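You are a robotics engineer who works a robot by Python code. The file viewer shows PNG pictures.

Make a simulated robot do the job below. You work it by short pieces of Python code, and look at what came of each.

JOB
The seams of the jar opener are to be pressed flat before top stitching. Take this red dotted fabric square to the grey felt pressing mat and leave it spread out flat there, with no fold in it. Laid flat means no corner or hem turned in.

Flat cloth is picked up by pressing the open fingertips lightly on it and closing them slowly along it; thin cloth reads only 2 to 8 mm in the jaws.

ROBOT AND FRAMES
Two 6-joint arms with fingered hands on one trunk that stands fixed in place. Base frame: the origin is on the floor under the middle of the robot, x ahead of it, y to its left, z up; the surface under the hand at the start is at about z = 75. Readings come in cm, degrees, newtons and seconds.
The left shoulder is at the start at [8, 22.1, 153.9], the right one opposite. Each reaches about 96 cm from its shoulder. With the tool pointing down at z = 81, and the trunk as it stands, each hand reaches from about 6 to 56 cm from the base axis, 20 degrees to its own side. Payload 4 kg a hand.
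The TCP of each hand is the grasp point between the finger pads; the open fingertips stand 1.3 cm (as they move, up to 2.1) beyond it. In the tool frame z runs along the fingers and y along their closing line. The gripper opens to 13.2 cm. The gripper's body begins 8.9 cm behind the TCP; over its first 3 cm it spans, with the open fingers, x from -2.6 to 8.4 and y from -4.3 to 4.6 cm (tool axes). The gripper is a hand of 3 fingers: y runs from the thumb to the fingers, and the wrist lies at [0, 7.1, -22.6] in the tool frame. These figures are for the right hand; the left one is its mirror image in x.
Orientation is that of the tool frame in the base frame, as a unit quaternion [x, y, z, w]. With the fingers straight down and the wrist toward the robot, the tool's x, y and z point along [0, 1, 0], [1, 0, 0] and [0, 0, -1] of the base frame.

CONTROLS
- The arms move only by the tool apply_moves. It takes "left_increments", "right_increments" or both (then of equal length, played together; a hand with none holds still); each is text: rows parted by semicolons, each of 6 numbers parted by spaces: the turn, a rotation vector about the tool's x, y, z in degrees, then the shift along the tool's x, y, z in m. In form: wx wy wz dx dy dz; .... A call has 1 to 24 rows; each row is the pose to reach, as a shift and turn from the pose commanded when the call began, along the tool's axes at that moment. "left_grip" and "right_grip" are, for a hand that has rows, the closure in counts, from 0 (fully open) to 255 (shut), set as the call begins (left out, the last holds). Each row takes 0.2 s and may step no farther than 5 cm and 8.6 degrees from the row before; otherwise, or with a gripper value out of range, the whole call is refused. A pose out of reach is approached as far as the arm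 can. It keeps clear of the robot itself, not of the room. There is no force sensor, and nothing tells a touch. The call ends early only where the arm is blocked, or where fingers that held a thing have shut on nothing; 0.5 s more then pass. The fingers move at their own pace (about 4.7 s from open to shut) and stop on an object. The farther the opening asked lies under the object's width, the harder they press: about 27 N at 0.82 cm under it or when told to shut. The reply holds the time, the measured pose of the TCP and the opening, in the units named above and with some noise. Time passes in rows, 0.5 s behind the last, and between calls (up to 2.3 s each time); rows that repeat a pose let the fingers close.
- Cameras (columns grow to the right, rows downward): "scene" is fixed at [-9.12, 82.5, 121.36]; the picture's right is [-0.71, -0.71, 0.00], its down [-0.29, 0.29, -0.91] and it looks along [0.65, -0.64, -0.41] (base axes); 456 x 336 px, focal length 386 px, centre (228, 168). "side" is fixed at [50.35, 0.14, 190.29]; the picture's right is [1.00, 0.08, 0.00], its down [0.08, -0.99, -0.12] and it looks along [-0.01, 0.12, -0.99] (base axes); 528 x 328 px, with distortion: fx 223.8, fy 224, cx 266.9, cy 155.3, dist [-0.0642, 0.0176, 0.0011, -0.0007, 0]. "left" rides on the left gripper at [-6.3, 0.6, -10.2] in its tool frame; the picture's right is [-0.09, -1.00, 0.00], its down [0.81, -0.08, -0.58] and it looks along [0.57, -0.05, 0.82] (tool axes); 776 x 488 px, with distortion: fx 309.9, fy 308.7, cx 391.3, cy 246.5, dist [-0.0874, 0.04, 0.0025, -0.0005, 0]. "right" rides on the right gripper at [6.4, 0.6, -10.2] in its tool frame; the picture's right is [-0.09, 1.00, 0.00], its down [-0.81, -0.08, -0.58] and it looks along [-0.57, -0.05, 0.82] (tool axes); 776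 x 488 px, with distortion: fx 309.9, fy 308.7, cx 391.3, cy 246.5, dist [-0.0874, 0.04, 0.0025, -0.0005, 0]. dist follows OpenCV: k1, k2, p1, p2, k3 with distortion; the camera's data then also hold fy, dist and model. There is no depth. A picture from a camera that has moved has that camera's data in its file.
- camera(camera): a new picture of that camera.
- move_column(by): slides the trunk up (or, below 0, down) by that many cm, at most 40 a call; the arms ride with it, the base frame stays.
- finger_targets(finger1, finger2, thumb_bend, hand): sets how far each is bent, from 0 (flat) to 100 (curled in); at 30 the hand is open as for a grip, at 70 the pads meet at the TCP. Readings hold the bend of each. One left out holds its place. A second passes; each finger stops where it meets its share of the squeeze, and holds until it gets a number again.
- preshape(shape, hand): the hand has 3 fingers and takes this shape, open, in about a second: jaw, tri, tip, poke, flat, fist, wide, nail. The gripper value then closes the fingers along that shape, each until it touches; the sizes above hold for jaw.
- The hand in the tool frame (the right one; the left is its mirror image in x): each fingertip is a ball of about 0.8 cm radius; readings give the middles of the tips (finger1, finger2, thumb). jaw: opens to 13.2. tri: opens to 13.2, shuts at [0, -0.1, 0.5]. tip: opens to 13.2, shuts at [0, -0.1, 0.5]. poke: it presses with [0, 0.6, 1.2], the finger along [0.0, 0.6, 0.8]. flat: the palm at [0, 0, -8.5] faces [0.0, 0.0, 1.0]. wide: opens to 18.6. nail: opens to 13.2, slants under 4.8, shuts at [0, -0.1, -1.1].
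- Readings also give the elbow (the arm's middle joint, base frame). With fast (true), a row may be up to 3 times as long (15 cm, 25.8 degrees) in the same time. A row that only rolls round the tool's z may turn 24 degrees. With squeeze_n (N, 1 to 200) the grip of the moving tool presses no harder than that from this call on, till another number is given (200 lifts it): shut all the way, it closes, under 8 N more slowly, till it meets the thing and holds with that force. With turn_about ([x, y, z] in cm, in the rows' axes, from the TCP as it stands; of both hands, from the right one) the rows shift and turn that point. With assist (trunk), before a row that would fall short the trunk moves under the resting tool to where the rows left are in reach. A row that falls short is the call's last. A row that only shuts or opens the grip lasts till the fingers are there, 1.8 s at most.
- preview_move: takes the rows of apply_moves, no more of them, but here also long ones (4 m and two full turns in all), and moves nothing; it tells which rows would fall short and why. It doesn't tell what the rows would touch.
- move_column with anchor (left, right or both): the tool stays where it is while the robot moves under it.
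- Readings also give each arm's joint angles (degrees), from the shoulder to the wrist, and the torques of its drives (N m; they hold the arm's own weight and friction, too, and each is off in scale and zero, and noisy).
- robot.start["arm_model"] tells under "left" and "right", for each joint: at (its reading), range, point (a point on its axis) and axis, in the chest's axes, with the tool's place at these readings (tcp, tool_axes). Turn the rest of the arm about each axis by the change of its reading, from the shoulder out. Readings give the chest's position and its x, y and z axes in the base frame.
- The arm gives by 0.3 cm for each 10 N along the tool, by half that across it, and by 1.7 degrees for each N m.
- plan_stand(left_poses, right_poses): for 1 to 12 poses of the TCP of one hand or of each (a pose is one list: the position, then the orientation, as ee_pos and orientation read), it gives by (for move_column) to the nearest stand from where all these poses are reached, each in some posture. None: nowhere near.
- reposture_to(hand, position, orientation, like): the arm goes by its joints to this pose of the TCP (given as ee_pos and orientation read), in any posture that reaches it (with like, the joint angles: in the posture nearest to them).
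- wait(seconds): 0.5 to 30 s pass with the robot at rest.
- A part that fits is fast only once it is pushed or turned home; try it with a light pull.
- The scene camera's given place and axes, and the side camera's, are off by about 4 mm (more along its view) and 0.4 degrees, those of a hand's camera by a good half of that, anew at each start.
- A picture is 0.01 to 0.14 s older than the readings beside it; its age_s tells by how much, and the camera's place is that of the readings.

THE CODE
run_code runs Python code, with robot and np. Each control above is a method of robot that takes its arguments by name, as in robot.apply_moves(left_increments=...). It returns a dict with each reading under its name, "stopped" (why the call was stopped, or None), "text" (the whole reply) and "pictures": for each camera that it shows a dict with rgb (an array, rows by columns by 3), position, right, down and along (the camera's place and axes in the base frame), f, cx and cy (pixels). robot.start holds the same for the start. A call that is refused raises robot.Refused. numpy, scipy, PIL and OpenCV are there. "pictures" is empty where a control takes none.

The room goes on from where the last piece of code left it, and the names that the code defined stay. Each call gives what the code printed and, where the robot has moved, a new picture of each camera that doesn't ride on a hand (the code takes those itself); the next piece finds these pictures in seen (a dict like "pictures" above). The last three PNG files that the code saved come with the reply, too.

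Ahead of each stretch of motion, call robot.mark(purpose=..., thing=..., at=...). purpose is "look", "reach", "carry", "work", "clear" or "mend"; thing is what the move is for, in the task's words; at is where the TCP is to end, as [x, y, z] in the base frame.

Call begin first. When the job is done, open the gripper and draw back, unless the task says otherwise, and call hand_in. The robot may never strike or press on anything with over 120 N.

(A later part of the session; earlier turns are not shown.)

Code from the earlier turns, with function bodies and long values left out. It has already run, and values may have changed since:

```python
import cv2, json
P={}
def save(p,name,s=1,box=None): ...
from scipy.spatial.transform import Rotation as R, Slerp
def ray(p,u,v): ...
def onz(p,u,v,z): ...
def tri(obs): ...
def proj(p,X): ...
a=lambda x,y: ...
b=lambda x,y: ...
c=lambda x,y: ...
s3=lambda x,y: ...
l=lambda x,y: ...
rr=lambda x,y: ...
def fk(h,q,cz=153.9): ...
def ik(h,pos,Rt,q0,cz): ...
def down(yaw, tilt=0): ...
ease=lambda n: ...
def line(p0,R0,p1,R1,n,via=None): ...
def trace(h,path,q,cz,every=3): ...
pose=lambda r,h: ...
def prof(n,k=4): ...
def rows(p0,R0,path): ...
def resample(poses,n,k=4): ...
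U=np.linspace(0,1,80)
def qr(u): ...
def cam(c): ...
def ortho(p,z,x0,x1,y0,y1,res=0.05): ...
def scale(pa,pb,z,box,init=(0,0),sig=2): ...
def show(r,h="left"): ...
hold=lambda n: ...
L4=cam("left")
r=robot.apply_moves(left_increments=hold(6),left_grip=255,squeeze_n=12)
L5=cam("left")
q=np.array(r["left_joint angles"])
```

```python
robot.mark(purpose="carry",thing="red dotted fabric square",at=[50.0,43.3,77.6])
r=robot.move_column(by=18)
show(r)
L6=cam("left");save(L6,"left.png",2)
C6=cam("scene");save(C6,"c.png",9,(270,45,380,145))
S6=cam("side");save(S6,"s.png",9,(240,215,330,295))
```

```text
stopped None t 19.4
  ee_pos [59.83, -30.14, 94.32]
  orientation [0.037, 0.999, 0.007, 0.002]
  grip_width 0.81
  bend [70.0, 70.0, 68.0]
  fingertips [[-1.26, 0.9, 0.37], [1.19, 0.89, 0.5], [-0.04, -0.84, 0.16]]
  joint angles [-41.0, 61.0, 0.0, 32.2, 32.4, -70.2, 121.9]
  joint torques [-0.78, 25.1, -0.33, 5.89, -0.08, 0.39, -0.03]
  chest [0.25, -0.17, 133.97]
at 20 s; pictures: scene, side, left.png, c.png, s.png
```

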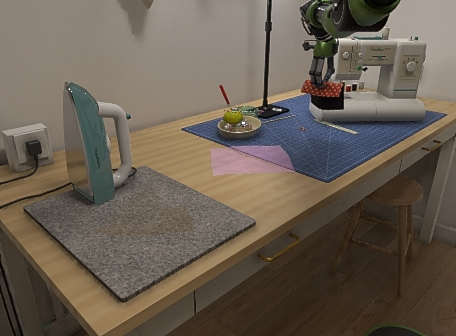

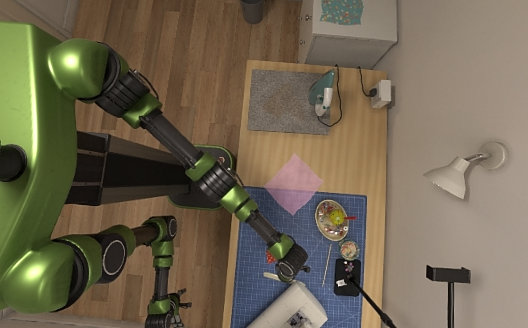

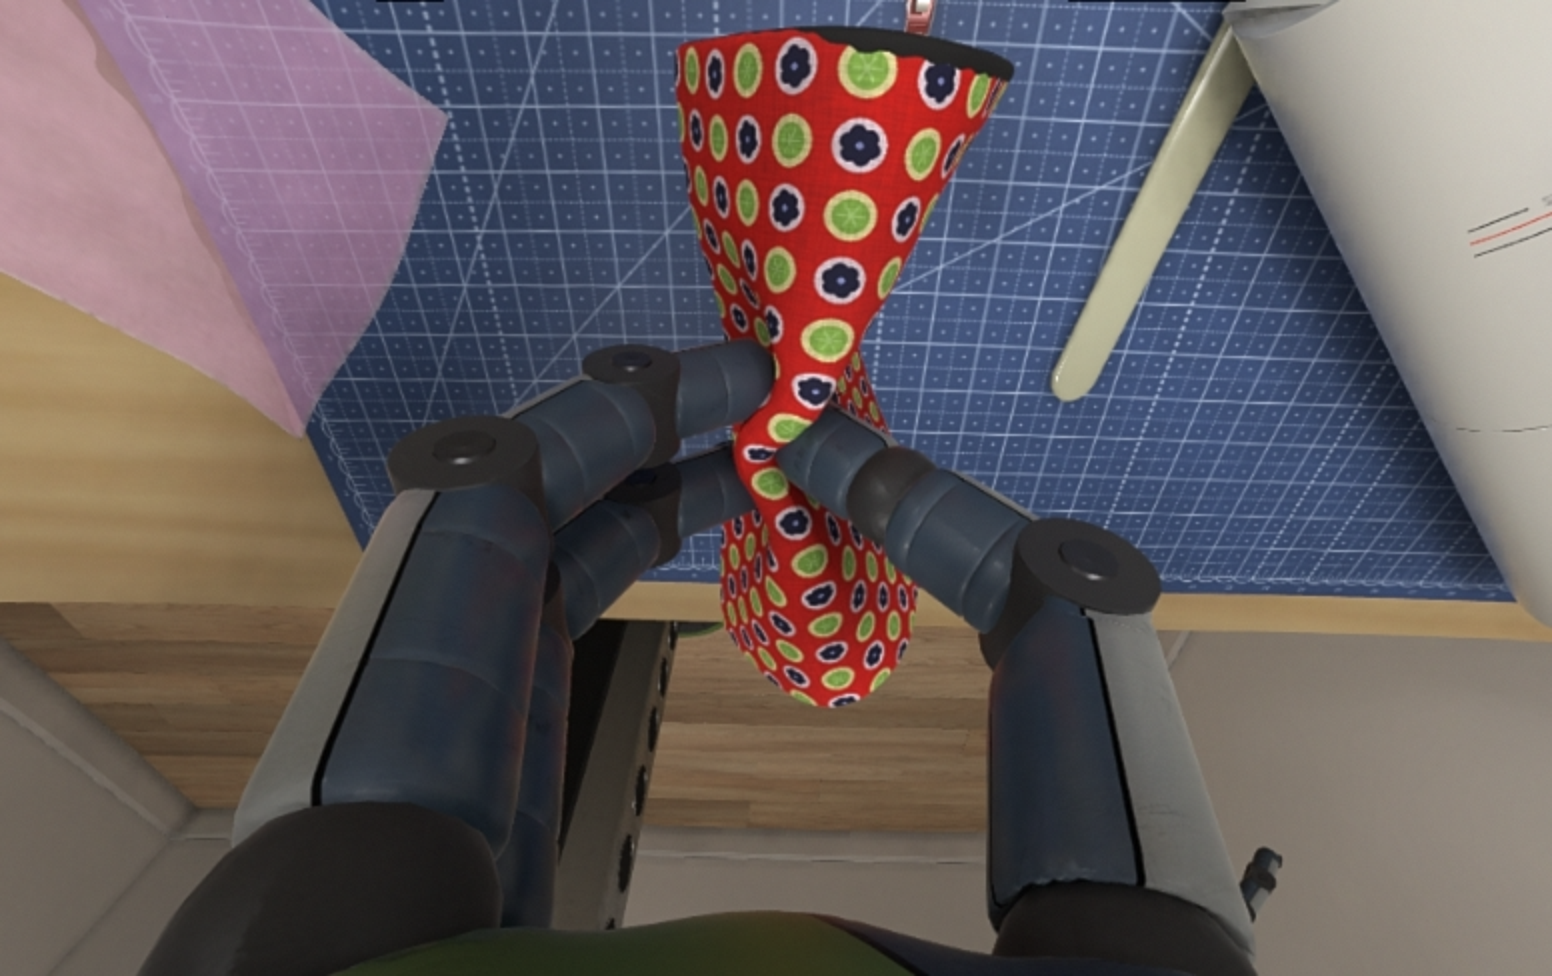

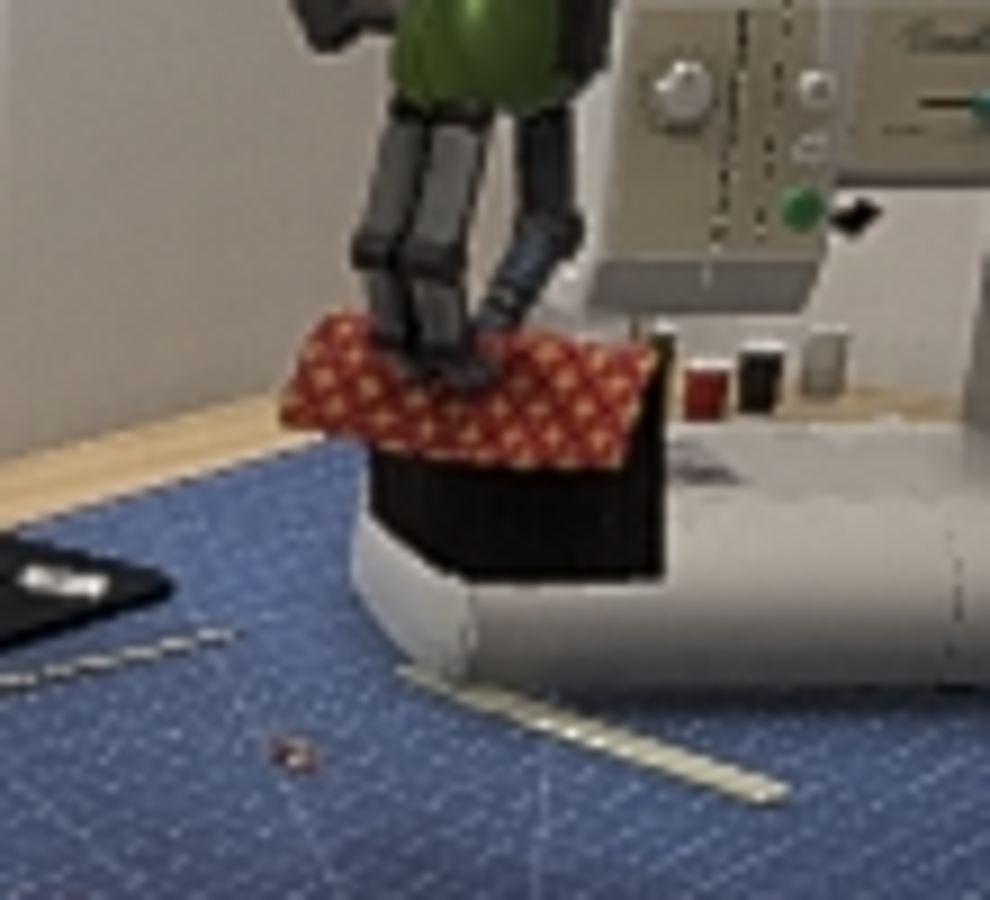

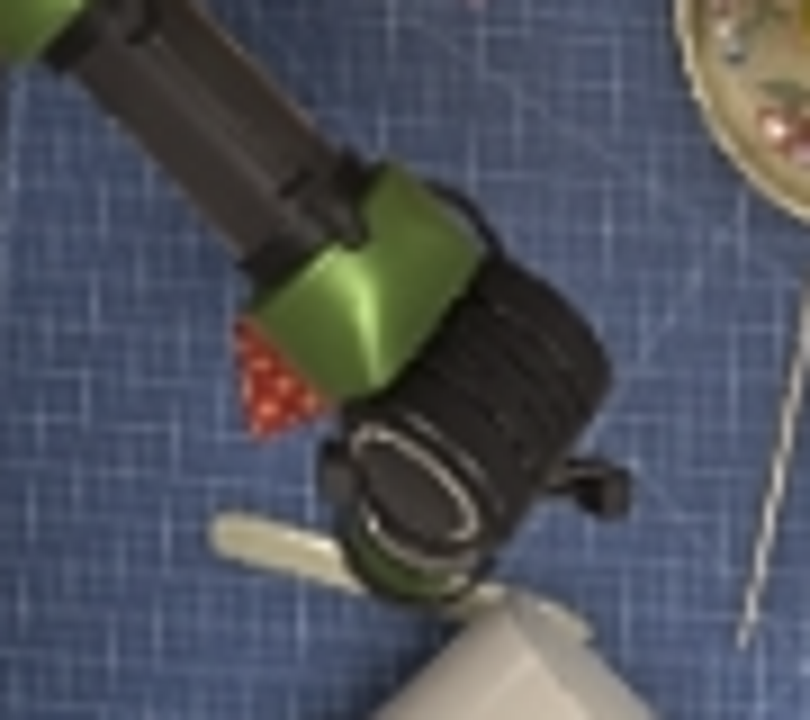

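```python
p0,R0=pose(r,"left")
pre=np.array([59.5,43.3,87.5]);via=np.array([52,12,96.])
sl=Slerp([0,1],R.from_matrix([R0,down(180,-0.9)]))
poses=[((1-u)**2*p0+2*u*(1-u)*via+u*u*pre,sl(min(1,1-(1-u)**1.4)).as_matrix()) for u in U]
path=resample(poses,24,5)
trace("left",path,np.array(r["left_joint angles"]),133.9,4)
rw=rows(p0,R0,path)
pv=robot.preview_move(left_increments=rw)["text"];print(pv)
assert "every row is in reach" in pv
r=robot.apply_moves(left_increments=rw)
show(r)
L7=cam("left");save(L7,"left.png",2)
C7=cam("scene");save(C7,"c.png",5,(20,70,280,310))
```

```text
3 [ 58.6 -23.3  94.5] [-37.8  45.6   0.   62.1  27.3 -79.3 135.9] 0.0 elbow [ 31.1   4.1 110.4] wrist [ 57.8 -16.6 117.2]
7 [56.7 -8.4 94.5] [-28.4  27.6   0.   94.1  19.8 -87.3 152.6] 0.0 elbow [ 26.1  12.3 102.4] wrist [ 53.4  -2.5 117.2]
11 [55.9  6.9 93.7] [-14.5  16.6   0.  109.8  15.2 -89.9 160.4] 0.0 elbow [21.8 18.5 99.1] wrist [ 50.6  11.1 116.3]
15 [56.3 22.1 91.9] [  2.9  12.6   0.  112.3  13.7 -87.9 162. ] 0.0 elbow [19.7 22.7 98.1] wrist [ 49.9  24.3 114.6]
19 [58.1 36.7 89.2] [ 19.   16.2   0.  102.   14.4 -81.7 159.7] 0.0 elbow [21.2 26.7 99. ] wrist [ 51.4  37.1 111.8]
23 [59.5 43.3 87.5] [ 25.2  20.6   0.   92.7  16.  -77.4 156.4] 0.0 elbow [ 23.   29.3 100.1] wrist [ 52.8  43.3 110.2]
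max step 3.83 5.8
every row is in reach
left fingertips at the last pose, as now bent (base frame): [[58.2, 44.5, 87.2], [58.2, 42.1, 87.2], [59.9, 43.3, 87.4]]
stopped None t 25.5
  ee_pos [59.14, 43.36, 87.62]
  orientation [0.708, -0.706, -0.006, 0.008]
  grip_width 0.79
  bend [70.0, 70.0, 68.0]
  fingertips [[-1.18, 0.8, 0.38], [1.19, 0.89, 0.5], [-0.04, -0.84, 0.16]]
  joint angles [25.7, 19.9, 0.0, 94.0, 16.2, -78.2, 156.4]
  joint torques [-1.04, 15.17, 0.4, 5.63, -0.33, 0.5, -0.05]
  chest [0.2, -0.08, 133.82]
at 26 s; pictures: scene, side, left.png, c.png
```

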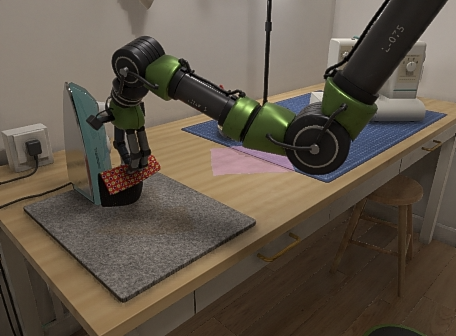

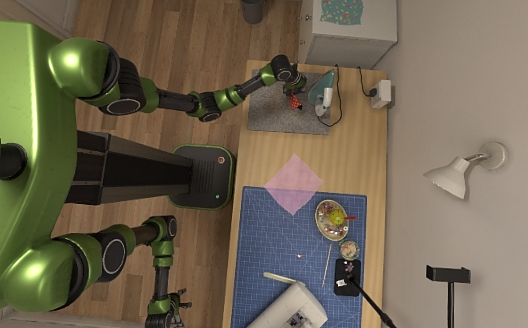

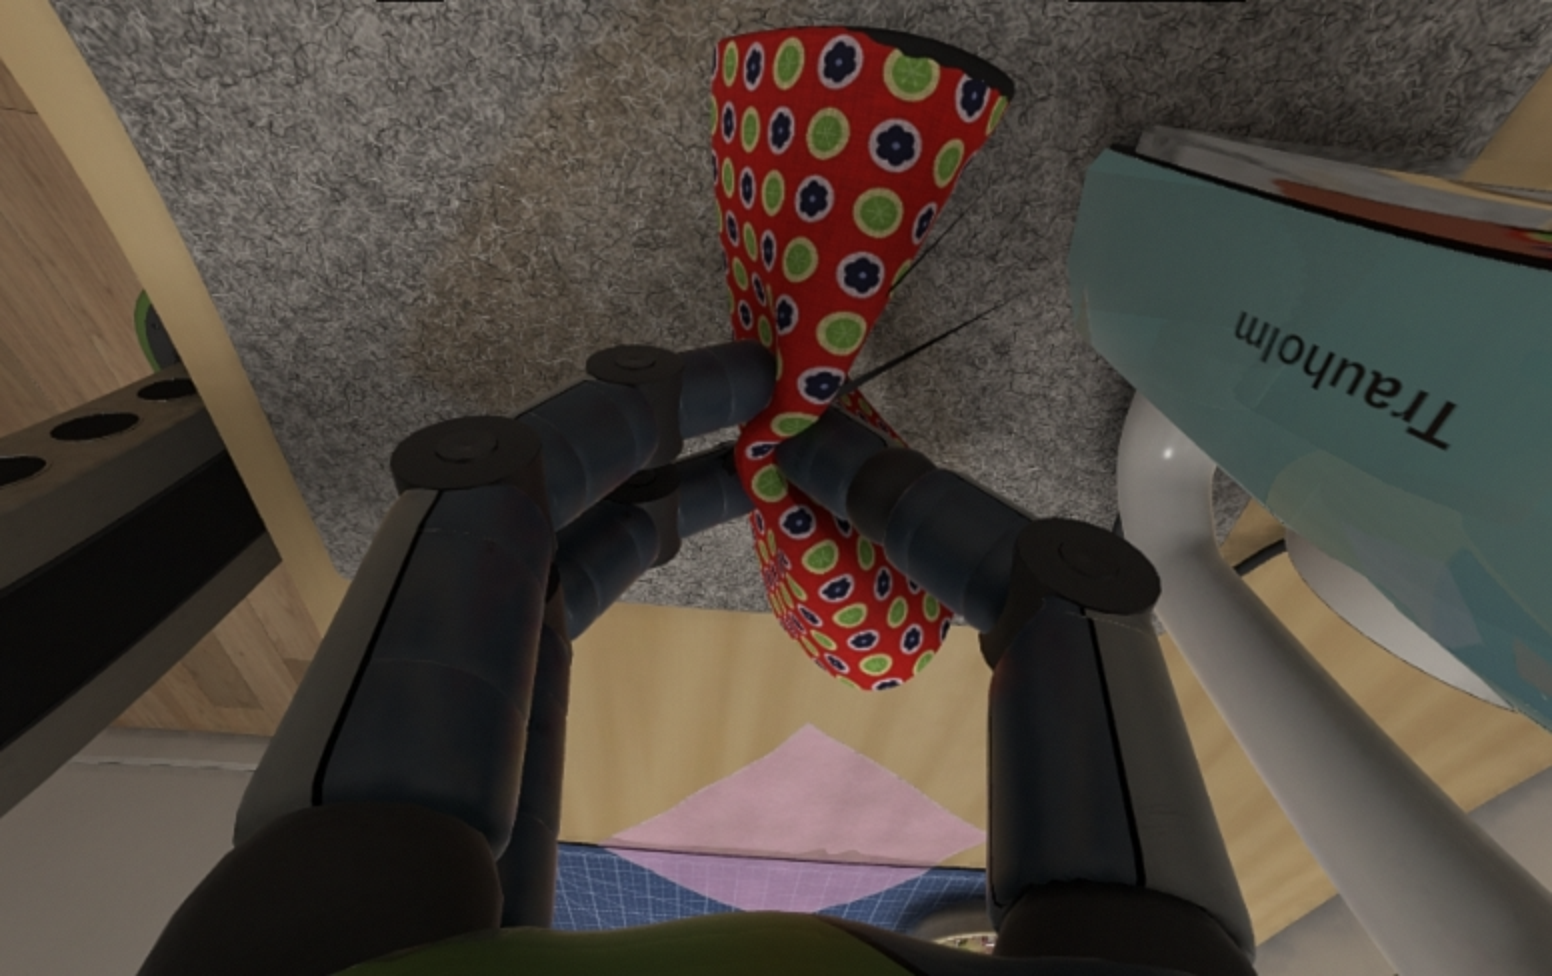

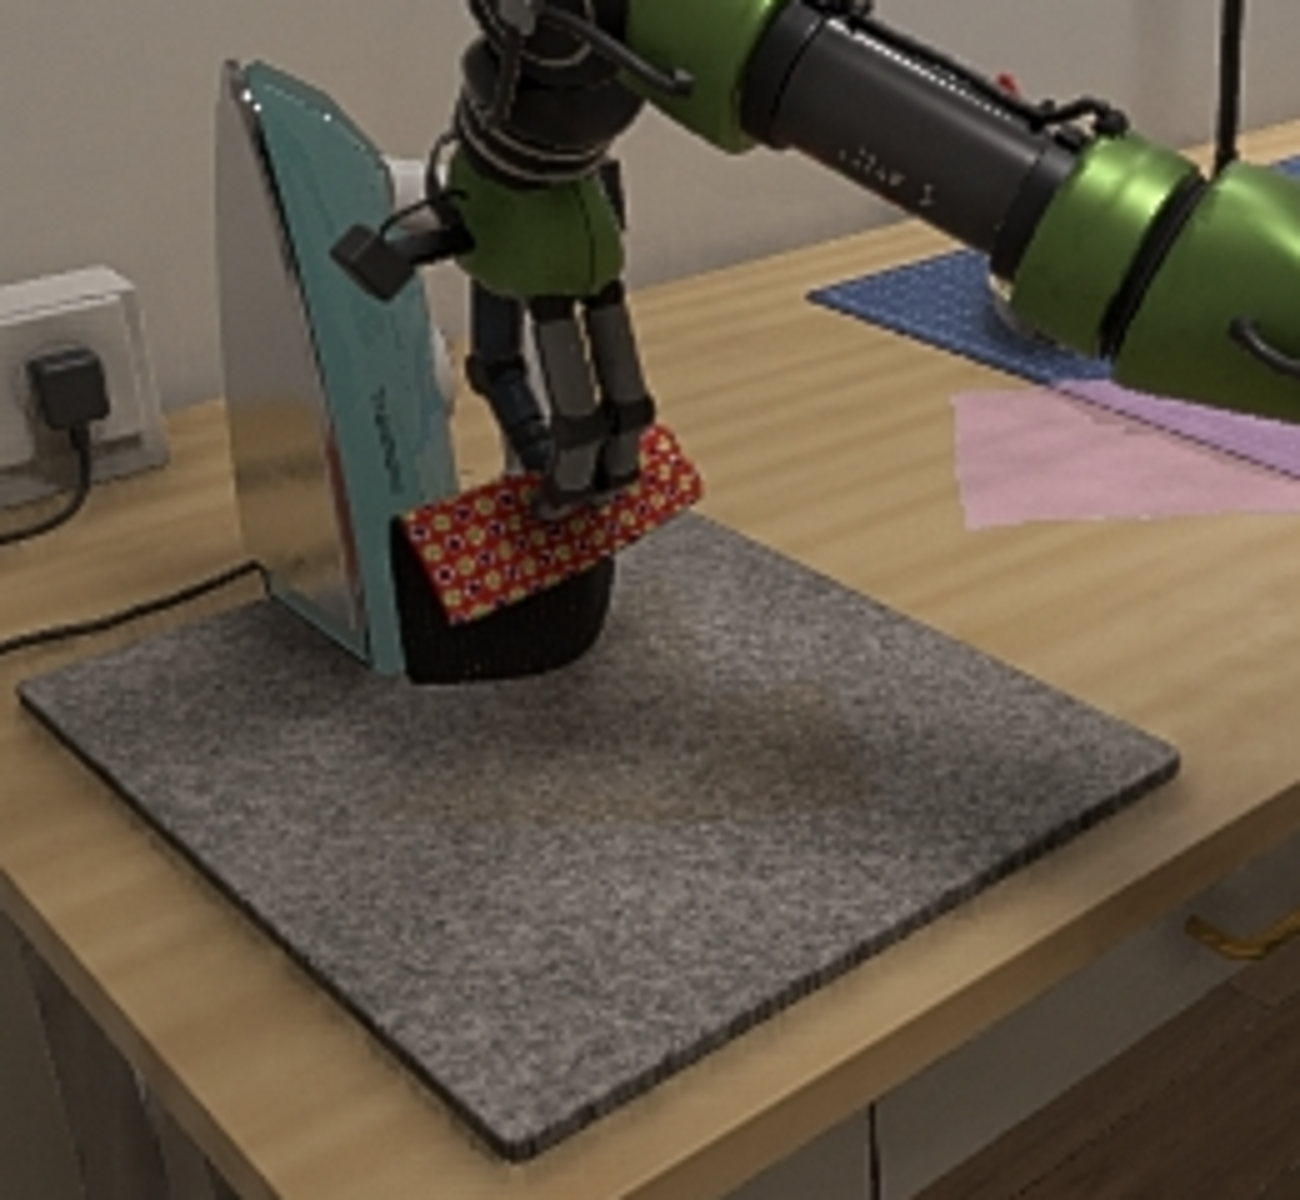

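```python
np.set_printoptions(precision=2)
def ony(p,u,v,y):
    o,d=ray(p,u,v);return o+d*(y-o[1])/d[1]
cc=lambda x,y:(C7,20+x/5-.5,70+y/5-.5)
for q in[(500,682),(545,673),(575,660)]: print(ony(*cc(*q),43.3))
print("corner",tri([cc(410,683),(L7,1000/2,308/2)]))
print("flap mid",ony(*cc(590,562),43.3),"flap corner",ony(*cc(452,623),50.3))
L7b=cam("left");save(L7b,"left.png",1.5)
# felt height: match felt texture against the start picture of the same camera
def shifts(pa,pb,z,boxes,m=1.5):
    out=[]
    for bx in boxes:
        f=lambda I:(cv2.GaussianBlur(I,(0,0),2)-cv2.GaussianBlur(I,(0,0),12))
        A=f(ortho(pa,z,*bx)[:,:,1].astype(np.float32));B=f(ortho(pb,z,bx[0]-m,bx[1]+m,bx[2]-m,bx[3]+m)[:,:,1].astype(np.float32))
        res=cv2.matchTemplate(B,A,cv2.TM_CCOEFF_NORMED);iy,ix=np.unravel_index(res.argmax(),res.shape)
        out.append((round(float(res.max()),2),round(ix*.05-m,2),round(-(iy*.05-m),2)))
    return [tuple(map(float,o)) for o in out]
for z in(75.6,75.9,76.2,76.5):
    print(z,shifts(L7b,P["left"],z,[(40,45,44,50),(42,47,39,44),(47,53,42,49),(64,67,36,42)]))
save(cam("scene"),"c.png",8,(80,120,200,240))
```

```text
[67.97 43.3  73.74]
[63.41 43.3  76.09]
[60.5  43.3  77.96]
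corner (array([67.32, 45.58, 75.81]), [2.36, 2.36])
flap mid [58.25 43.3  83.75] flap corner [57.67 50.3  83.61]
75.6 [(0.57, 0.35, -0.0), (0.94, 0.35, -0.0), (0.35, 0.35, -0.0), (0.28, -0.4, -1.5)]
75.9 [(0.53, 0.3, -0.3), (0.93, 0.35, -0.3), (0.36, 0.4, -0.3), (0.26, 0.5, -0.35)]
76.2 [(0.52, 0.3, -0.6), (0.92, 0.35, -0.65), (0.37, 0.4, -0.6), (0.26, 0.65, -0.65)]
76.5 [(0.5, 0.3, -0.9), (0.86, 0.35, -0.95), (0.36, 0.45, -0.9), (0.25, 0.75, -1.0)]
at 26 s; pictures: left.png, c.png
```

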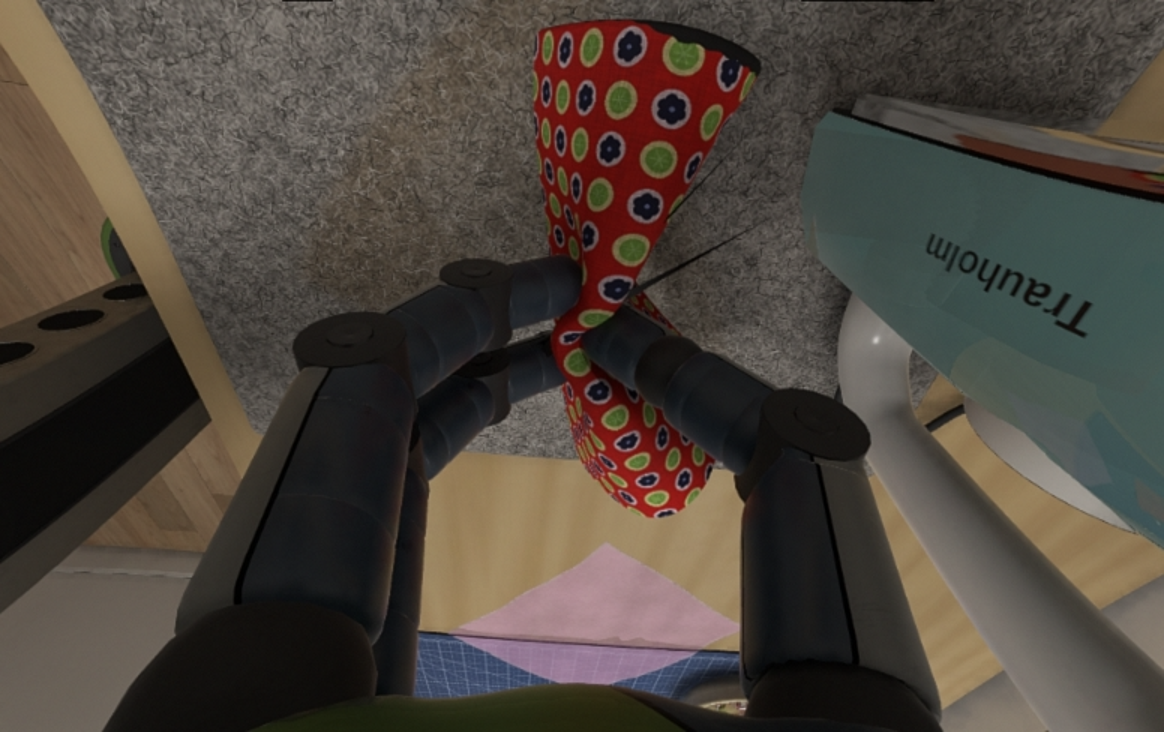

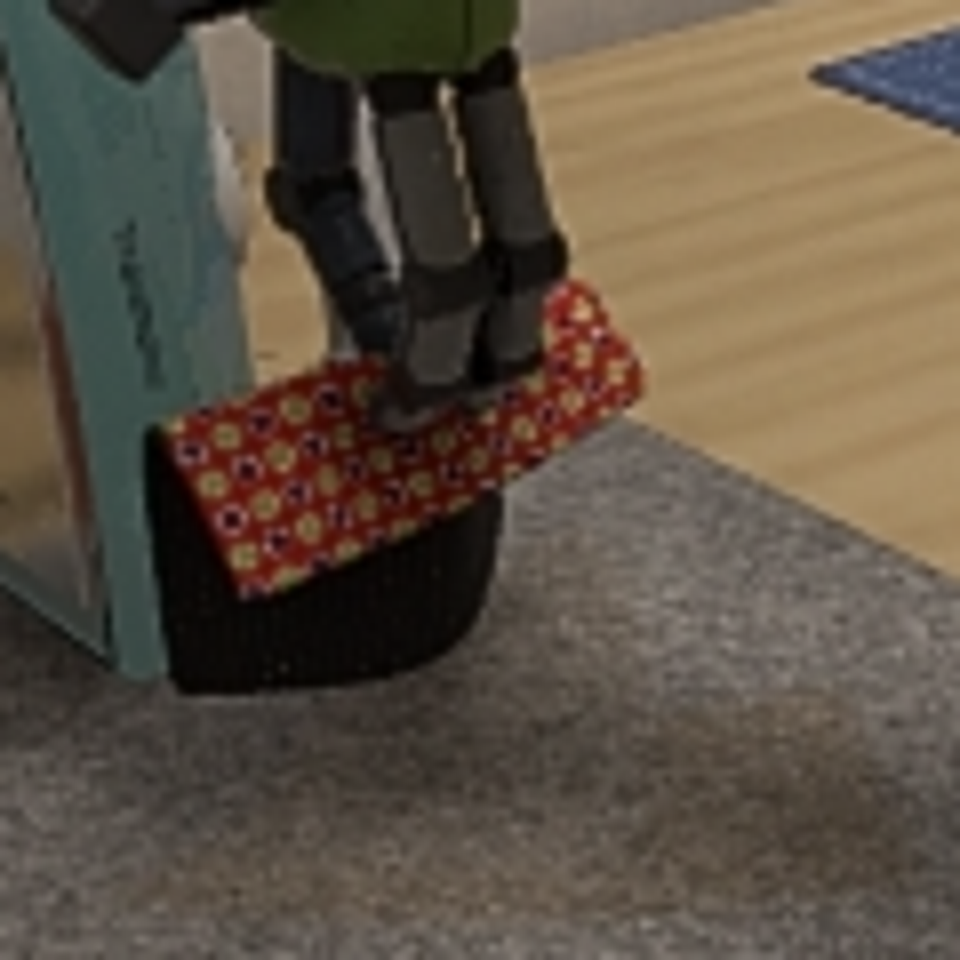

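```python
from scipy.interpolate import PchipInterpolator
def curve(pts,Ra,Rb,n,k=3):
    pts=np.array(pts,float);s=np.r_[0,np.cumsum(np.linalg.norm(np.diff(pts,axis=0),axis=1))];s/=s[-1]
    f=PchipInterpolator(s,pts);sl=Slerp([0,1],R.from_matrix([Ra,Rb]))
    return [(f(min(u,1)),sl(min(u,1)).as_matrix()) for u in prof(n,k)]
p0,R0=pose(r,"left")
path=curve([p0,[58.9,43.3,85.4],[57.6,43.3,84.0],[55.5,43.3,82.7],[53.3,43.3,81.4],[51.3,43.3,80.4]],R0,R0,18)
r=robot.apply_moves(left_increments=rows(p0,R0,path))
show(r)
L8=cam("left");save(L8,"left.png",2)
C8=cam("scene");save(C8,"c.png",8,(90,140,210,260))
for z in(75.6,75.9,76.2):
    print(z,shifts(L8,L7b,z,[(40,44,46,50),(41,45,44,48),(63,66,44,49),(64,67,40,44)]))
```

```text
max step 0.78 0.0
stopped None t 29.6
  ee_pos [51.14, 43.09, 80.22]
  orientation [0.708, -0.706, -0.006, 0.008]
  grip_width 0.79
  bend [70.0, 70.0, 68.0]
  fingertips [[-1.18, 0.8, 0.38], [1.19, 0.89, 0.5], [-0.04, -0.84, 0.16]]
  joint angles [30.2, 6.8, 0.0, 99.3, 19.4, -72.1, 149.8]
  joint torques [0.14, 11.44, -0.19, 5.75, -0.17, 0.32, -0.09]
  chest [0.16, -0.12, 133.89]
75.6 [(0.64, -0.1, -0.05), (0.96, -0.1, -0.0), (0.22, -0.4, -0.05), (0.64, -0.35, 0.05)]
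75.9 [(0.67, -0.05, -0.05), (0.96, -0.05, -0.0), (0.27, -0.6, -0.1), (0.67, -0.15, -0.0)]
76.2 [(0.7, 0.0, -0.05), (0.95, 0.0, -0.05), (0.31, -0.4, -0.1), (0.76, 0.05, -0.1)]
at 30 s; pictures: scene, side, left.png, c.png
```

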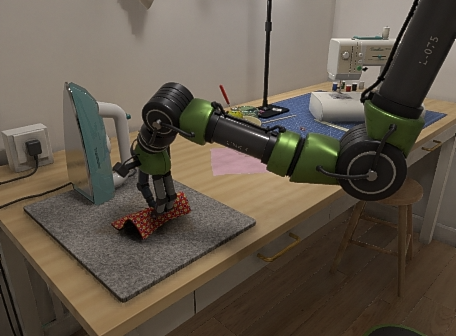

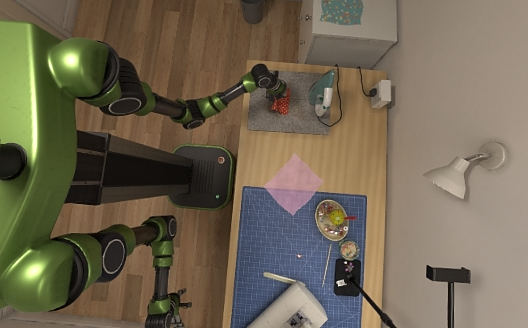

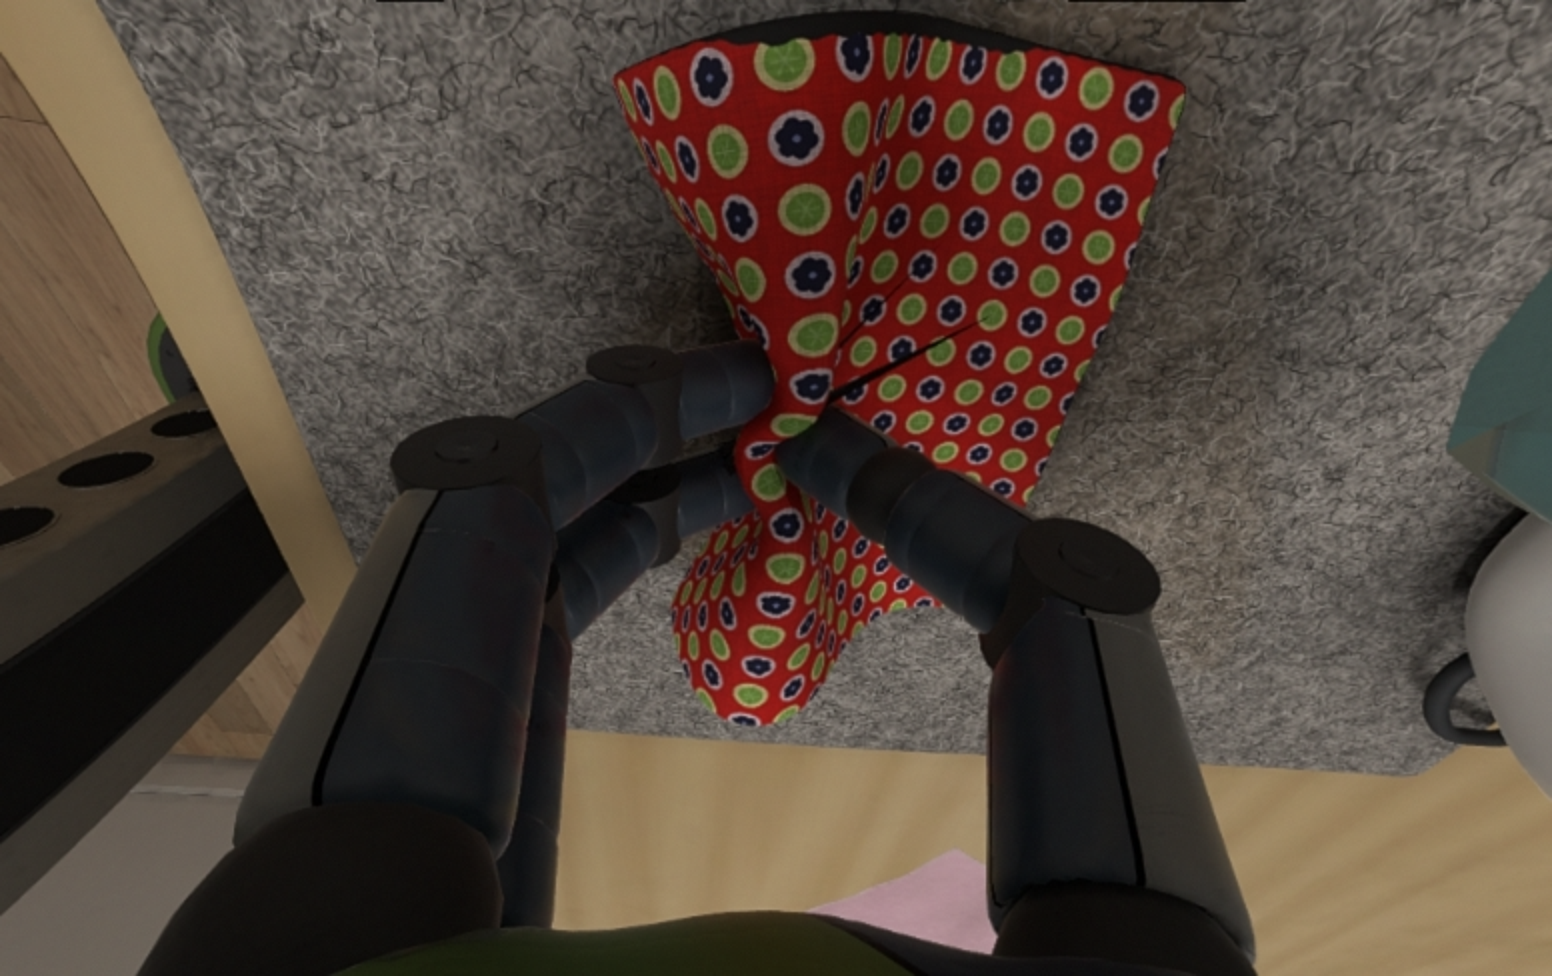

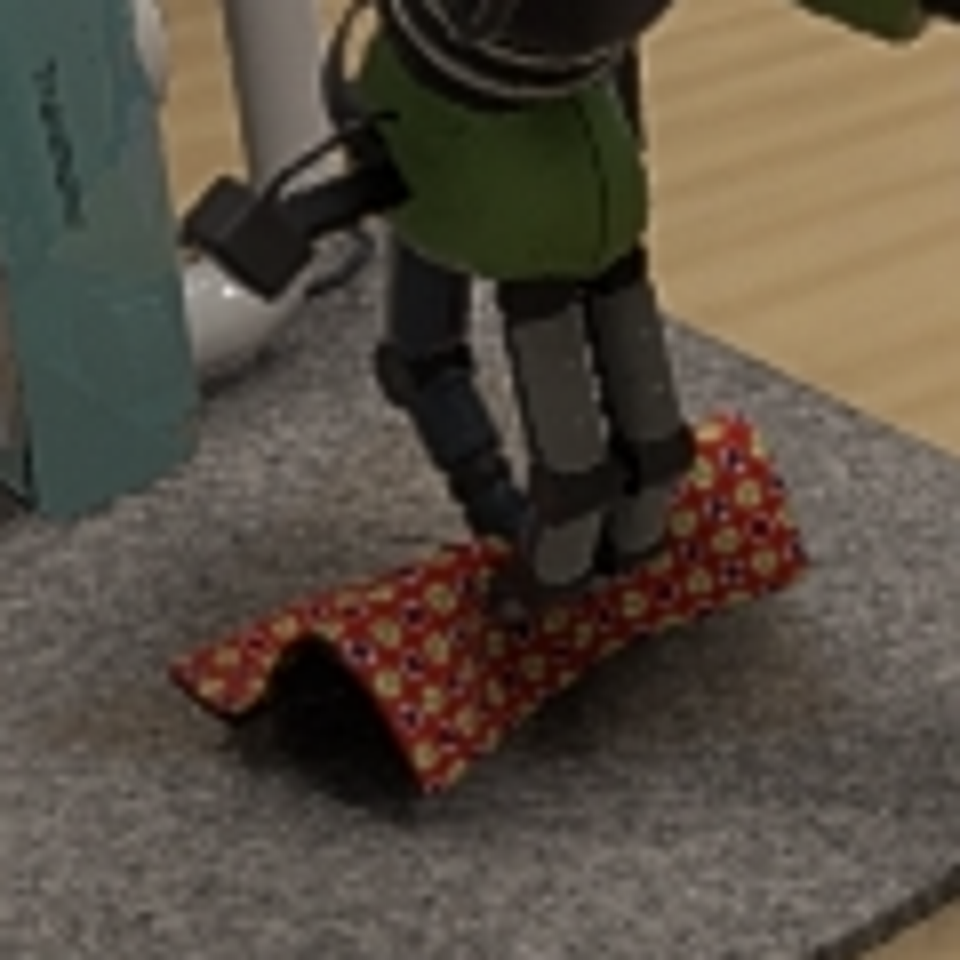

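```python
p0,R0=pose(r,"left")
robot.mark(purpose="carry",thing="red dotted fabric square",at=[53.3,43.1,77.8])
path=curve([p0,[51.6,43.1,79.55],[52.6,43.1,78.8],[53.3,43.1,77.8]],R0,R0,9)
r=robot.apply_moves(left_increments=rows(p0,R0,path))
show(r)
L9=cam("left");save(L9,"left.png",2)
C9=cam("scene");save(C9,"c.png",8,(90,140,210,260))
```

```text
max step 0.52 0.0
stopped None t 31.9
  ee_pos [53.54, 43.18, 78.05]
  orientation [0.708, -0.706, -0.006, 0.008]
  grip_width 0.77
  bend [70.0, 70.0, 68.0]
  fingertips [[-1.18, 0.8, 0.38], [1.25, 0.88, 0.41], [-0.04, -0.84, 0.16]]
  joint angles [28.7, 9.4, 0.0, 92.3, 19.1, -67.5, 149.7]
  joint torques [-0.79, 10.63, 0.38, 5.13, -0.15, 0.55, -0.06]
  chest [0.11, -0.15, 133.9]
at 32 s; pictures: scene, side, left.png, c.png
```

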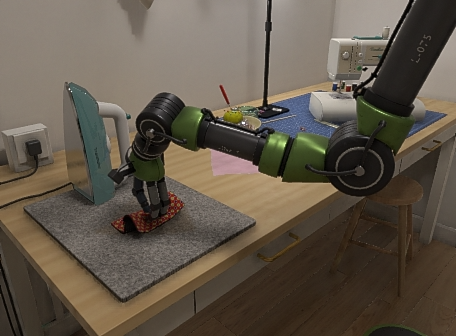

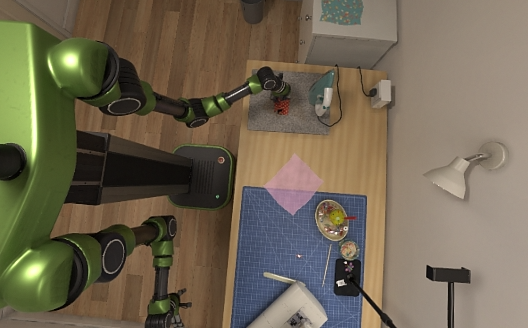

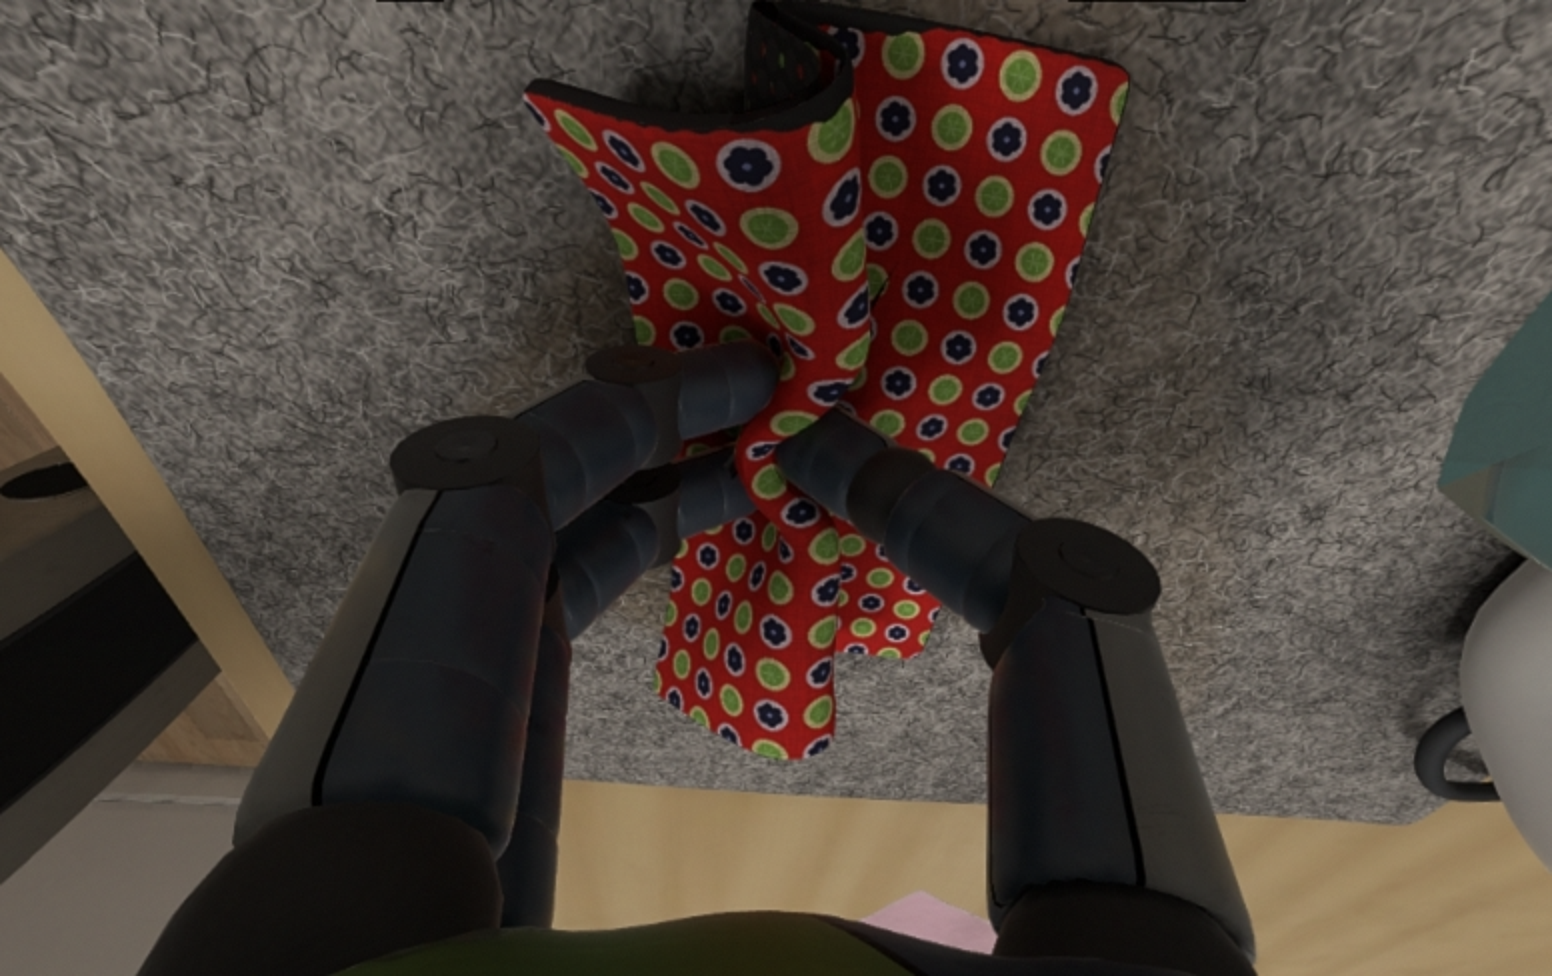

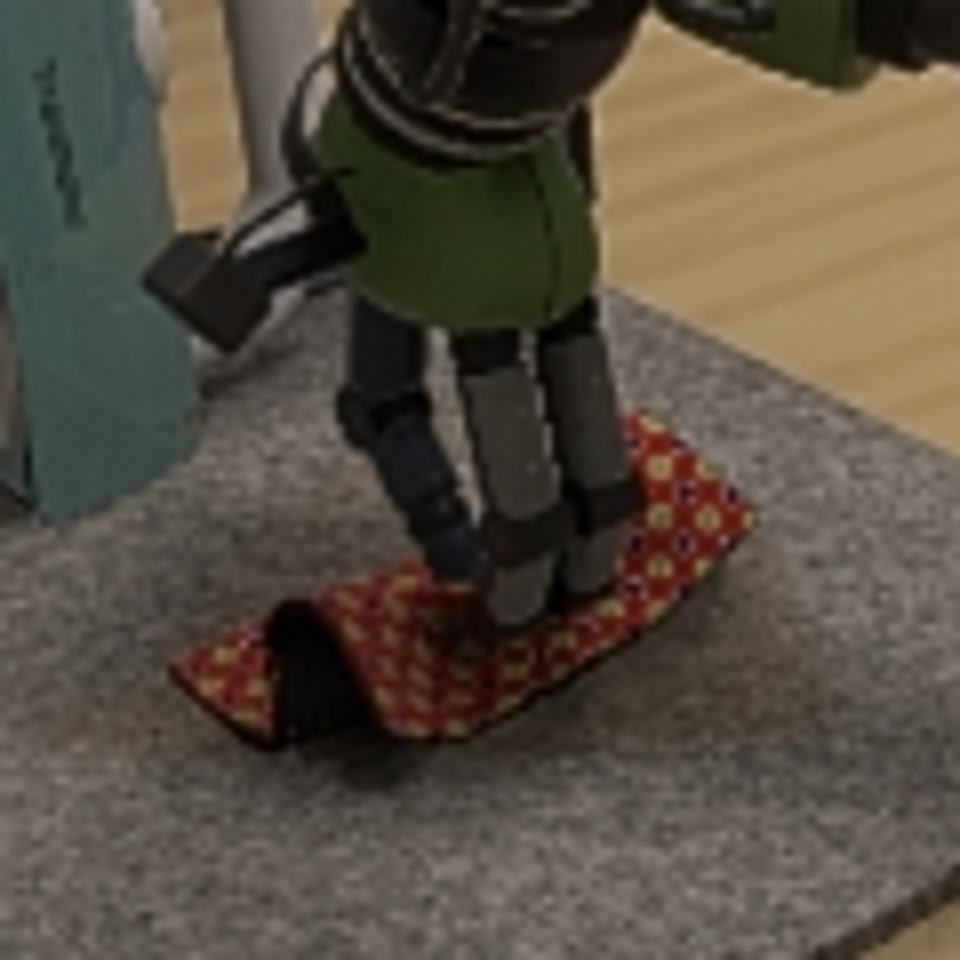

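```python
print("far edge",onz(L9,1130/2,72/2,76.4),onz(L9,1000/2,480/2,76.4),onz(L9,920/2,656/2,76.4))
p0,R0=pose(r,"left")
robot.mark(purpose="work",thing="red dotted fabric square",at=[48.6,43.2,77.65])
path=curve([p0,[52.2,43.18,78.0],[50.9,43.18,77.75]],R0,R0,8)
r=robot.apply_moves(left_increments=rows(p0,R0,path))
show(r)
L10=cam("left");save(L10,"left.png",2)
C10=cam("scene");save(C10,"c.png",8,(90,140,210,260))
```

```text
far edge [58.29 50.18 76.4 ] [58.47 42.14 76.4 ] [58.01 35.92 76.4 ]
max step 0.49 0.0
stopped None t 33.7
  ee_pos [51.01, 43.19, 77.76]
  orientation [0.709, -0.706, -0.005, 0.008]
  grip_width 0.77
  bend [70.0, 70.0, 68.0]
  fingertips [[-1.18, 0.8, 0.38], [1.25, 0.88, 0.41], [-0.04, -0.84, 0.16]]
  joint angles [30.3, 5.9, 0.0, 96.2, 20.0, -68.3, 148.2]
  joint torques [0.17, 8.91, 0.43, 4.53, -0.41, 0.04, 0.04]
  chest [0.15, -0.13, 133.89]
at 34 s; pictures: scene, side, left.png, c.png
```

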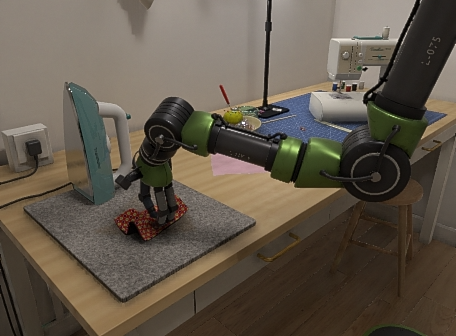

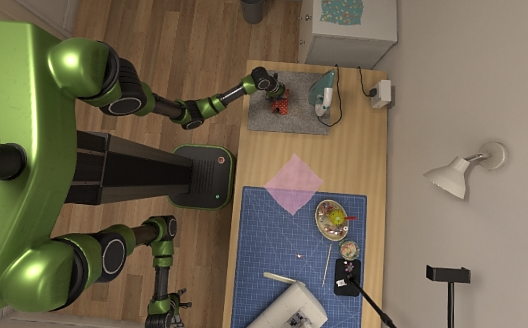

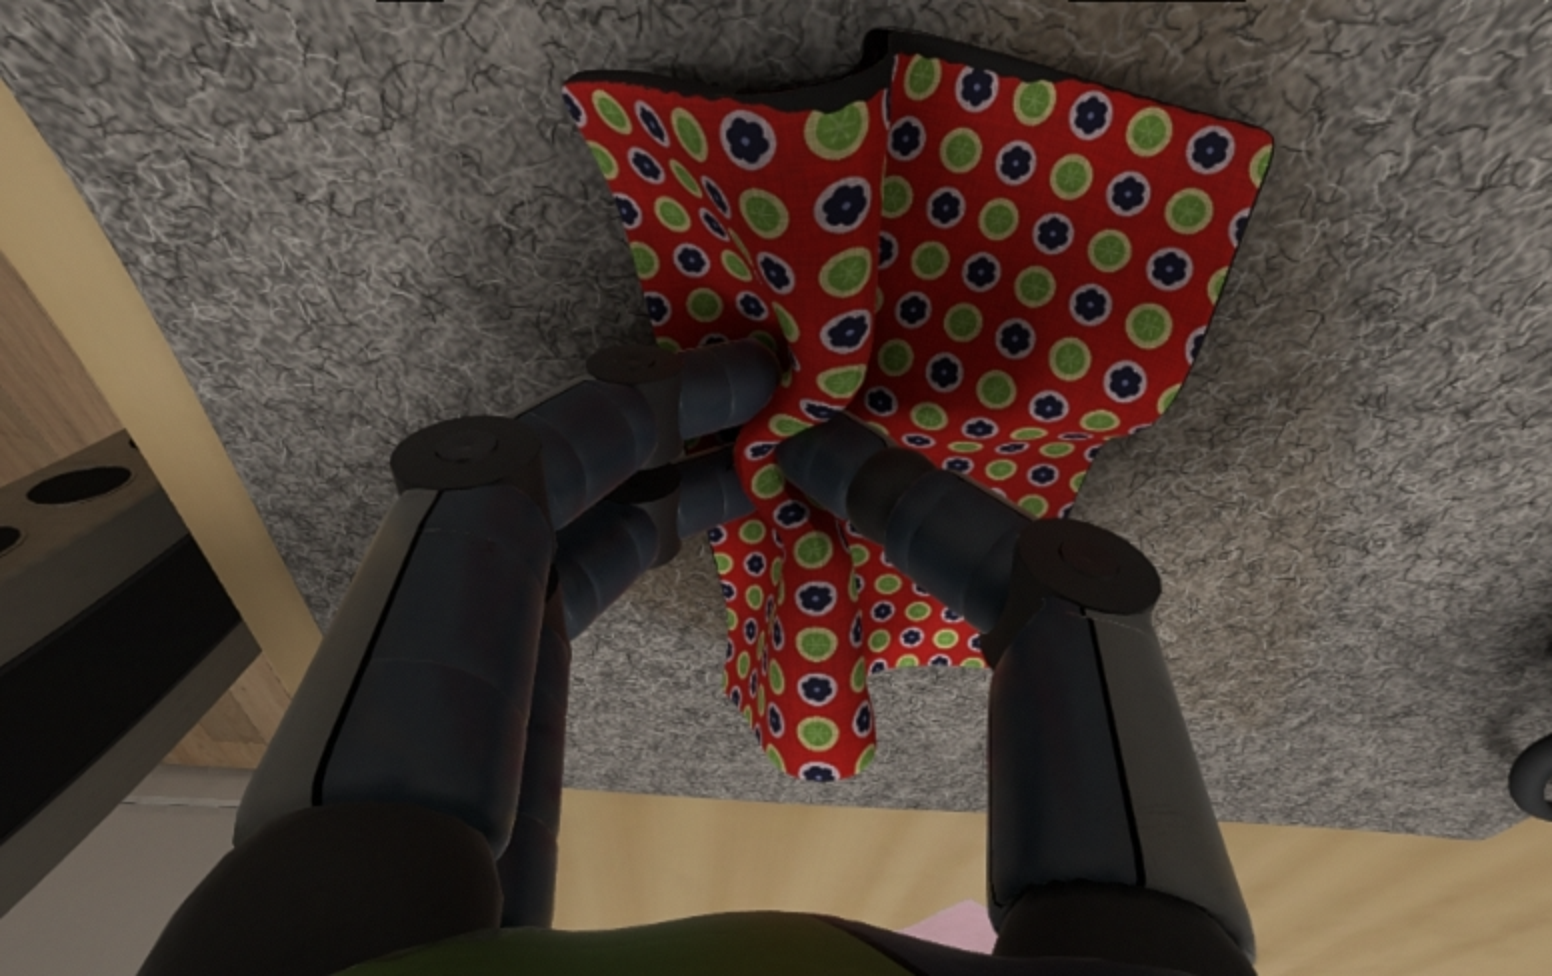

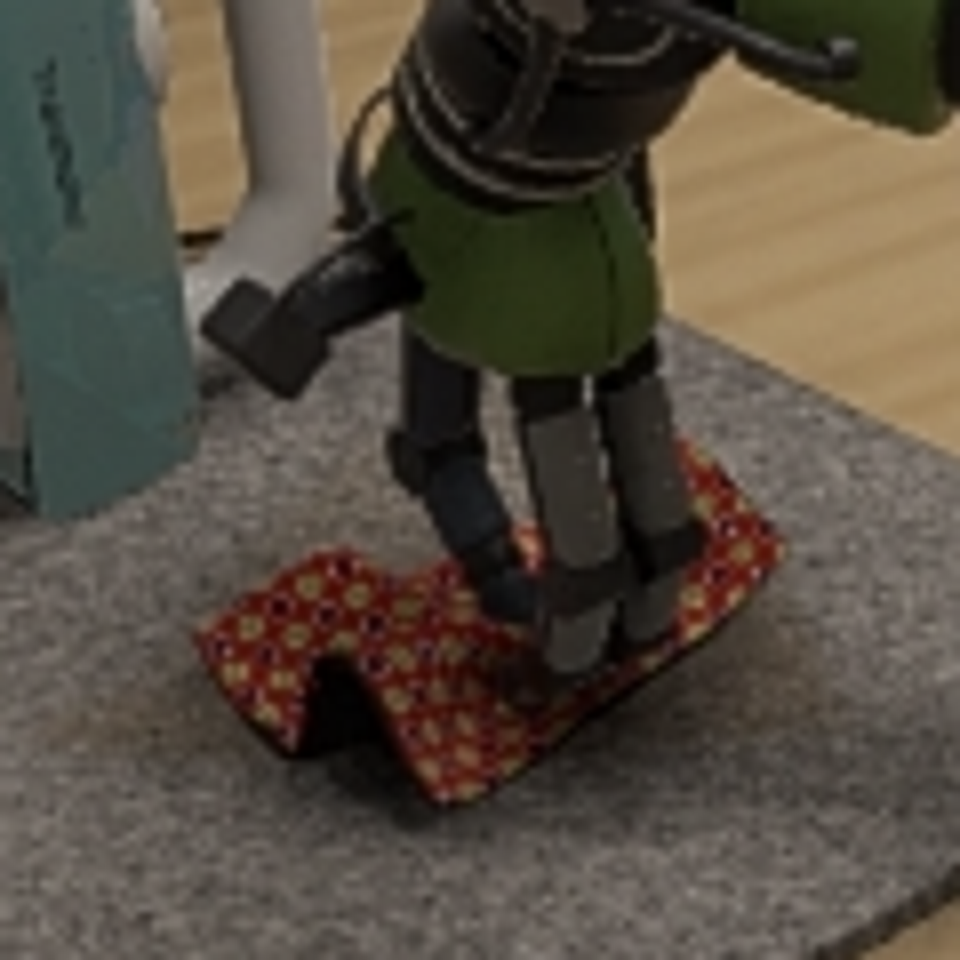

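```python
p0,R0=pose(r,"left")
Rb=R0@R.from_euler('x',8,degrees=True).as_matrix()
path=curve([p0,[49.8,43.19,77.78],[48.6,43.19,78.03]],R0,Rb,8,1)
r=robot.apply_moves(left_increments=rows(p0,R0,path),left_grip=170)
show(r)
L11=cam("left");save(L11,"left.png",2)
C11=cam("scene");save(C11,"c.png",8,(90,140,210,260))
```

```text
max step 0.34 1.09
stopped None t 35.8
  ee_pos [48.42, 43.16, 78.21]
  orientation [0.707, -0.705, 0.043, -0.043]
  grip_width 4.26
  bend [57.0, 58.0, 57.0]
  fingertips [[-1.22, 2.91, 0.52], [1.22, 2.67, 0.55], [-0.01, -3.16, 0.41]]
  joint angles [34.5, -1.3, 0.0, 103.1, 27.5, -63.2, 141.8]
  joint torques [1.21, 5.12, -0.32, 3.92, -0.95, -0.53, -0.01]
  chest [0.15, -0.17, 133.89]
at 36 s; pictures: scene, side, left.png, c.png
```

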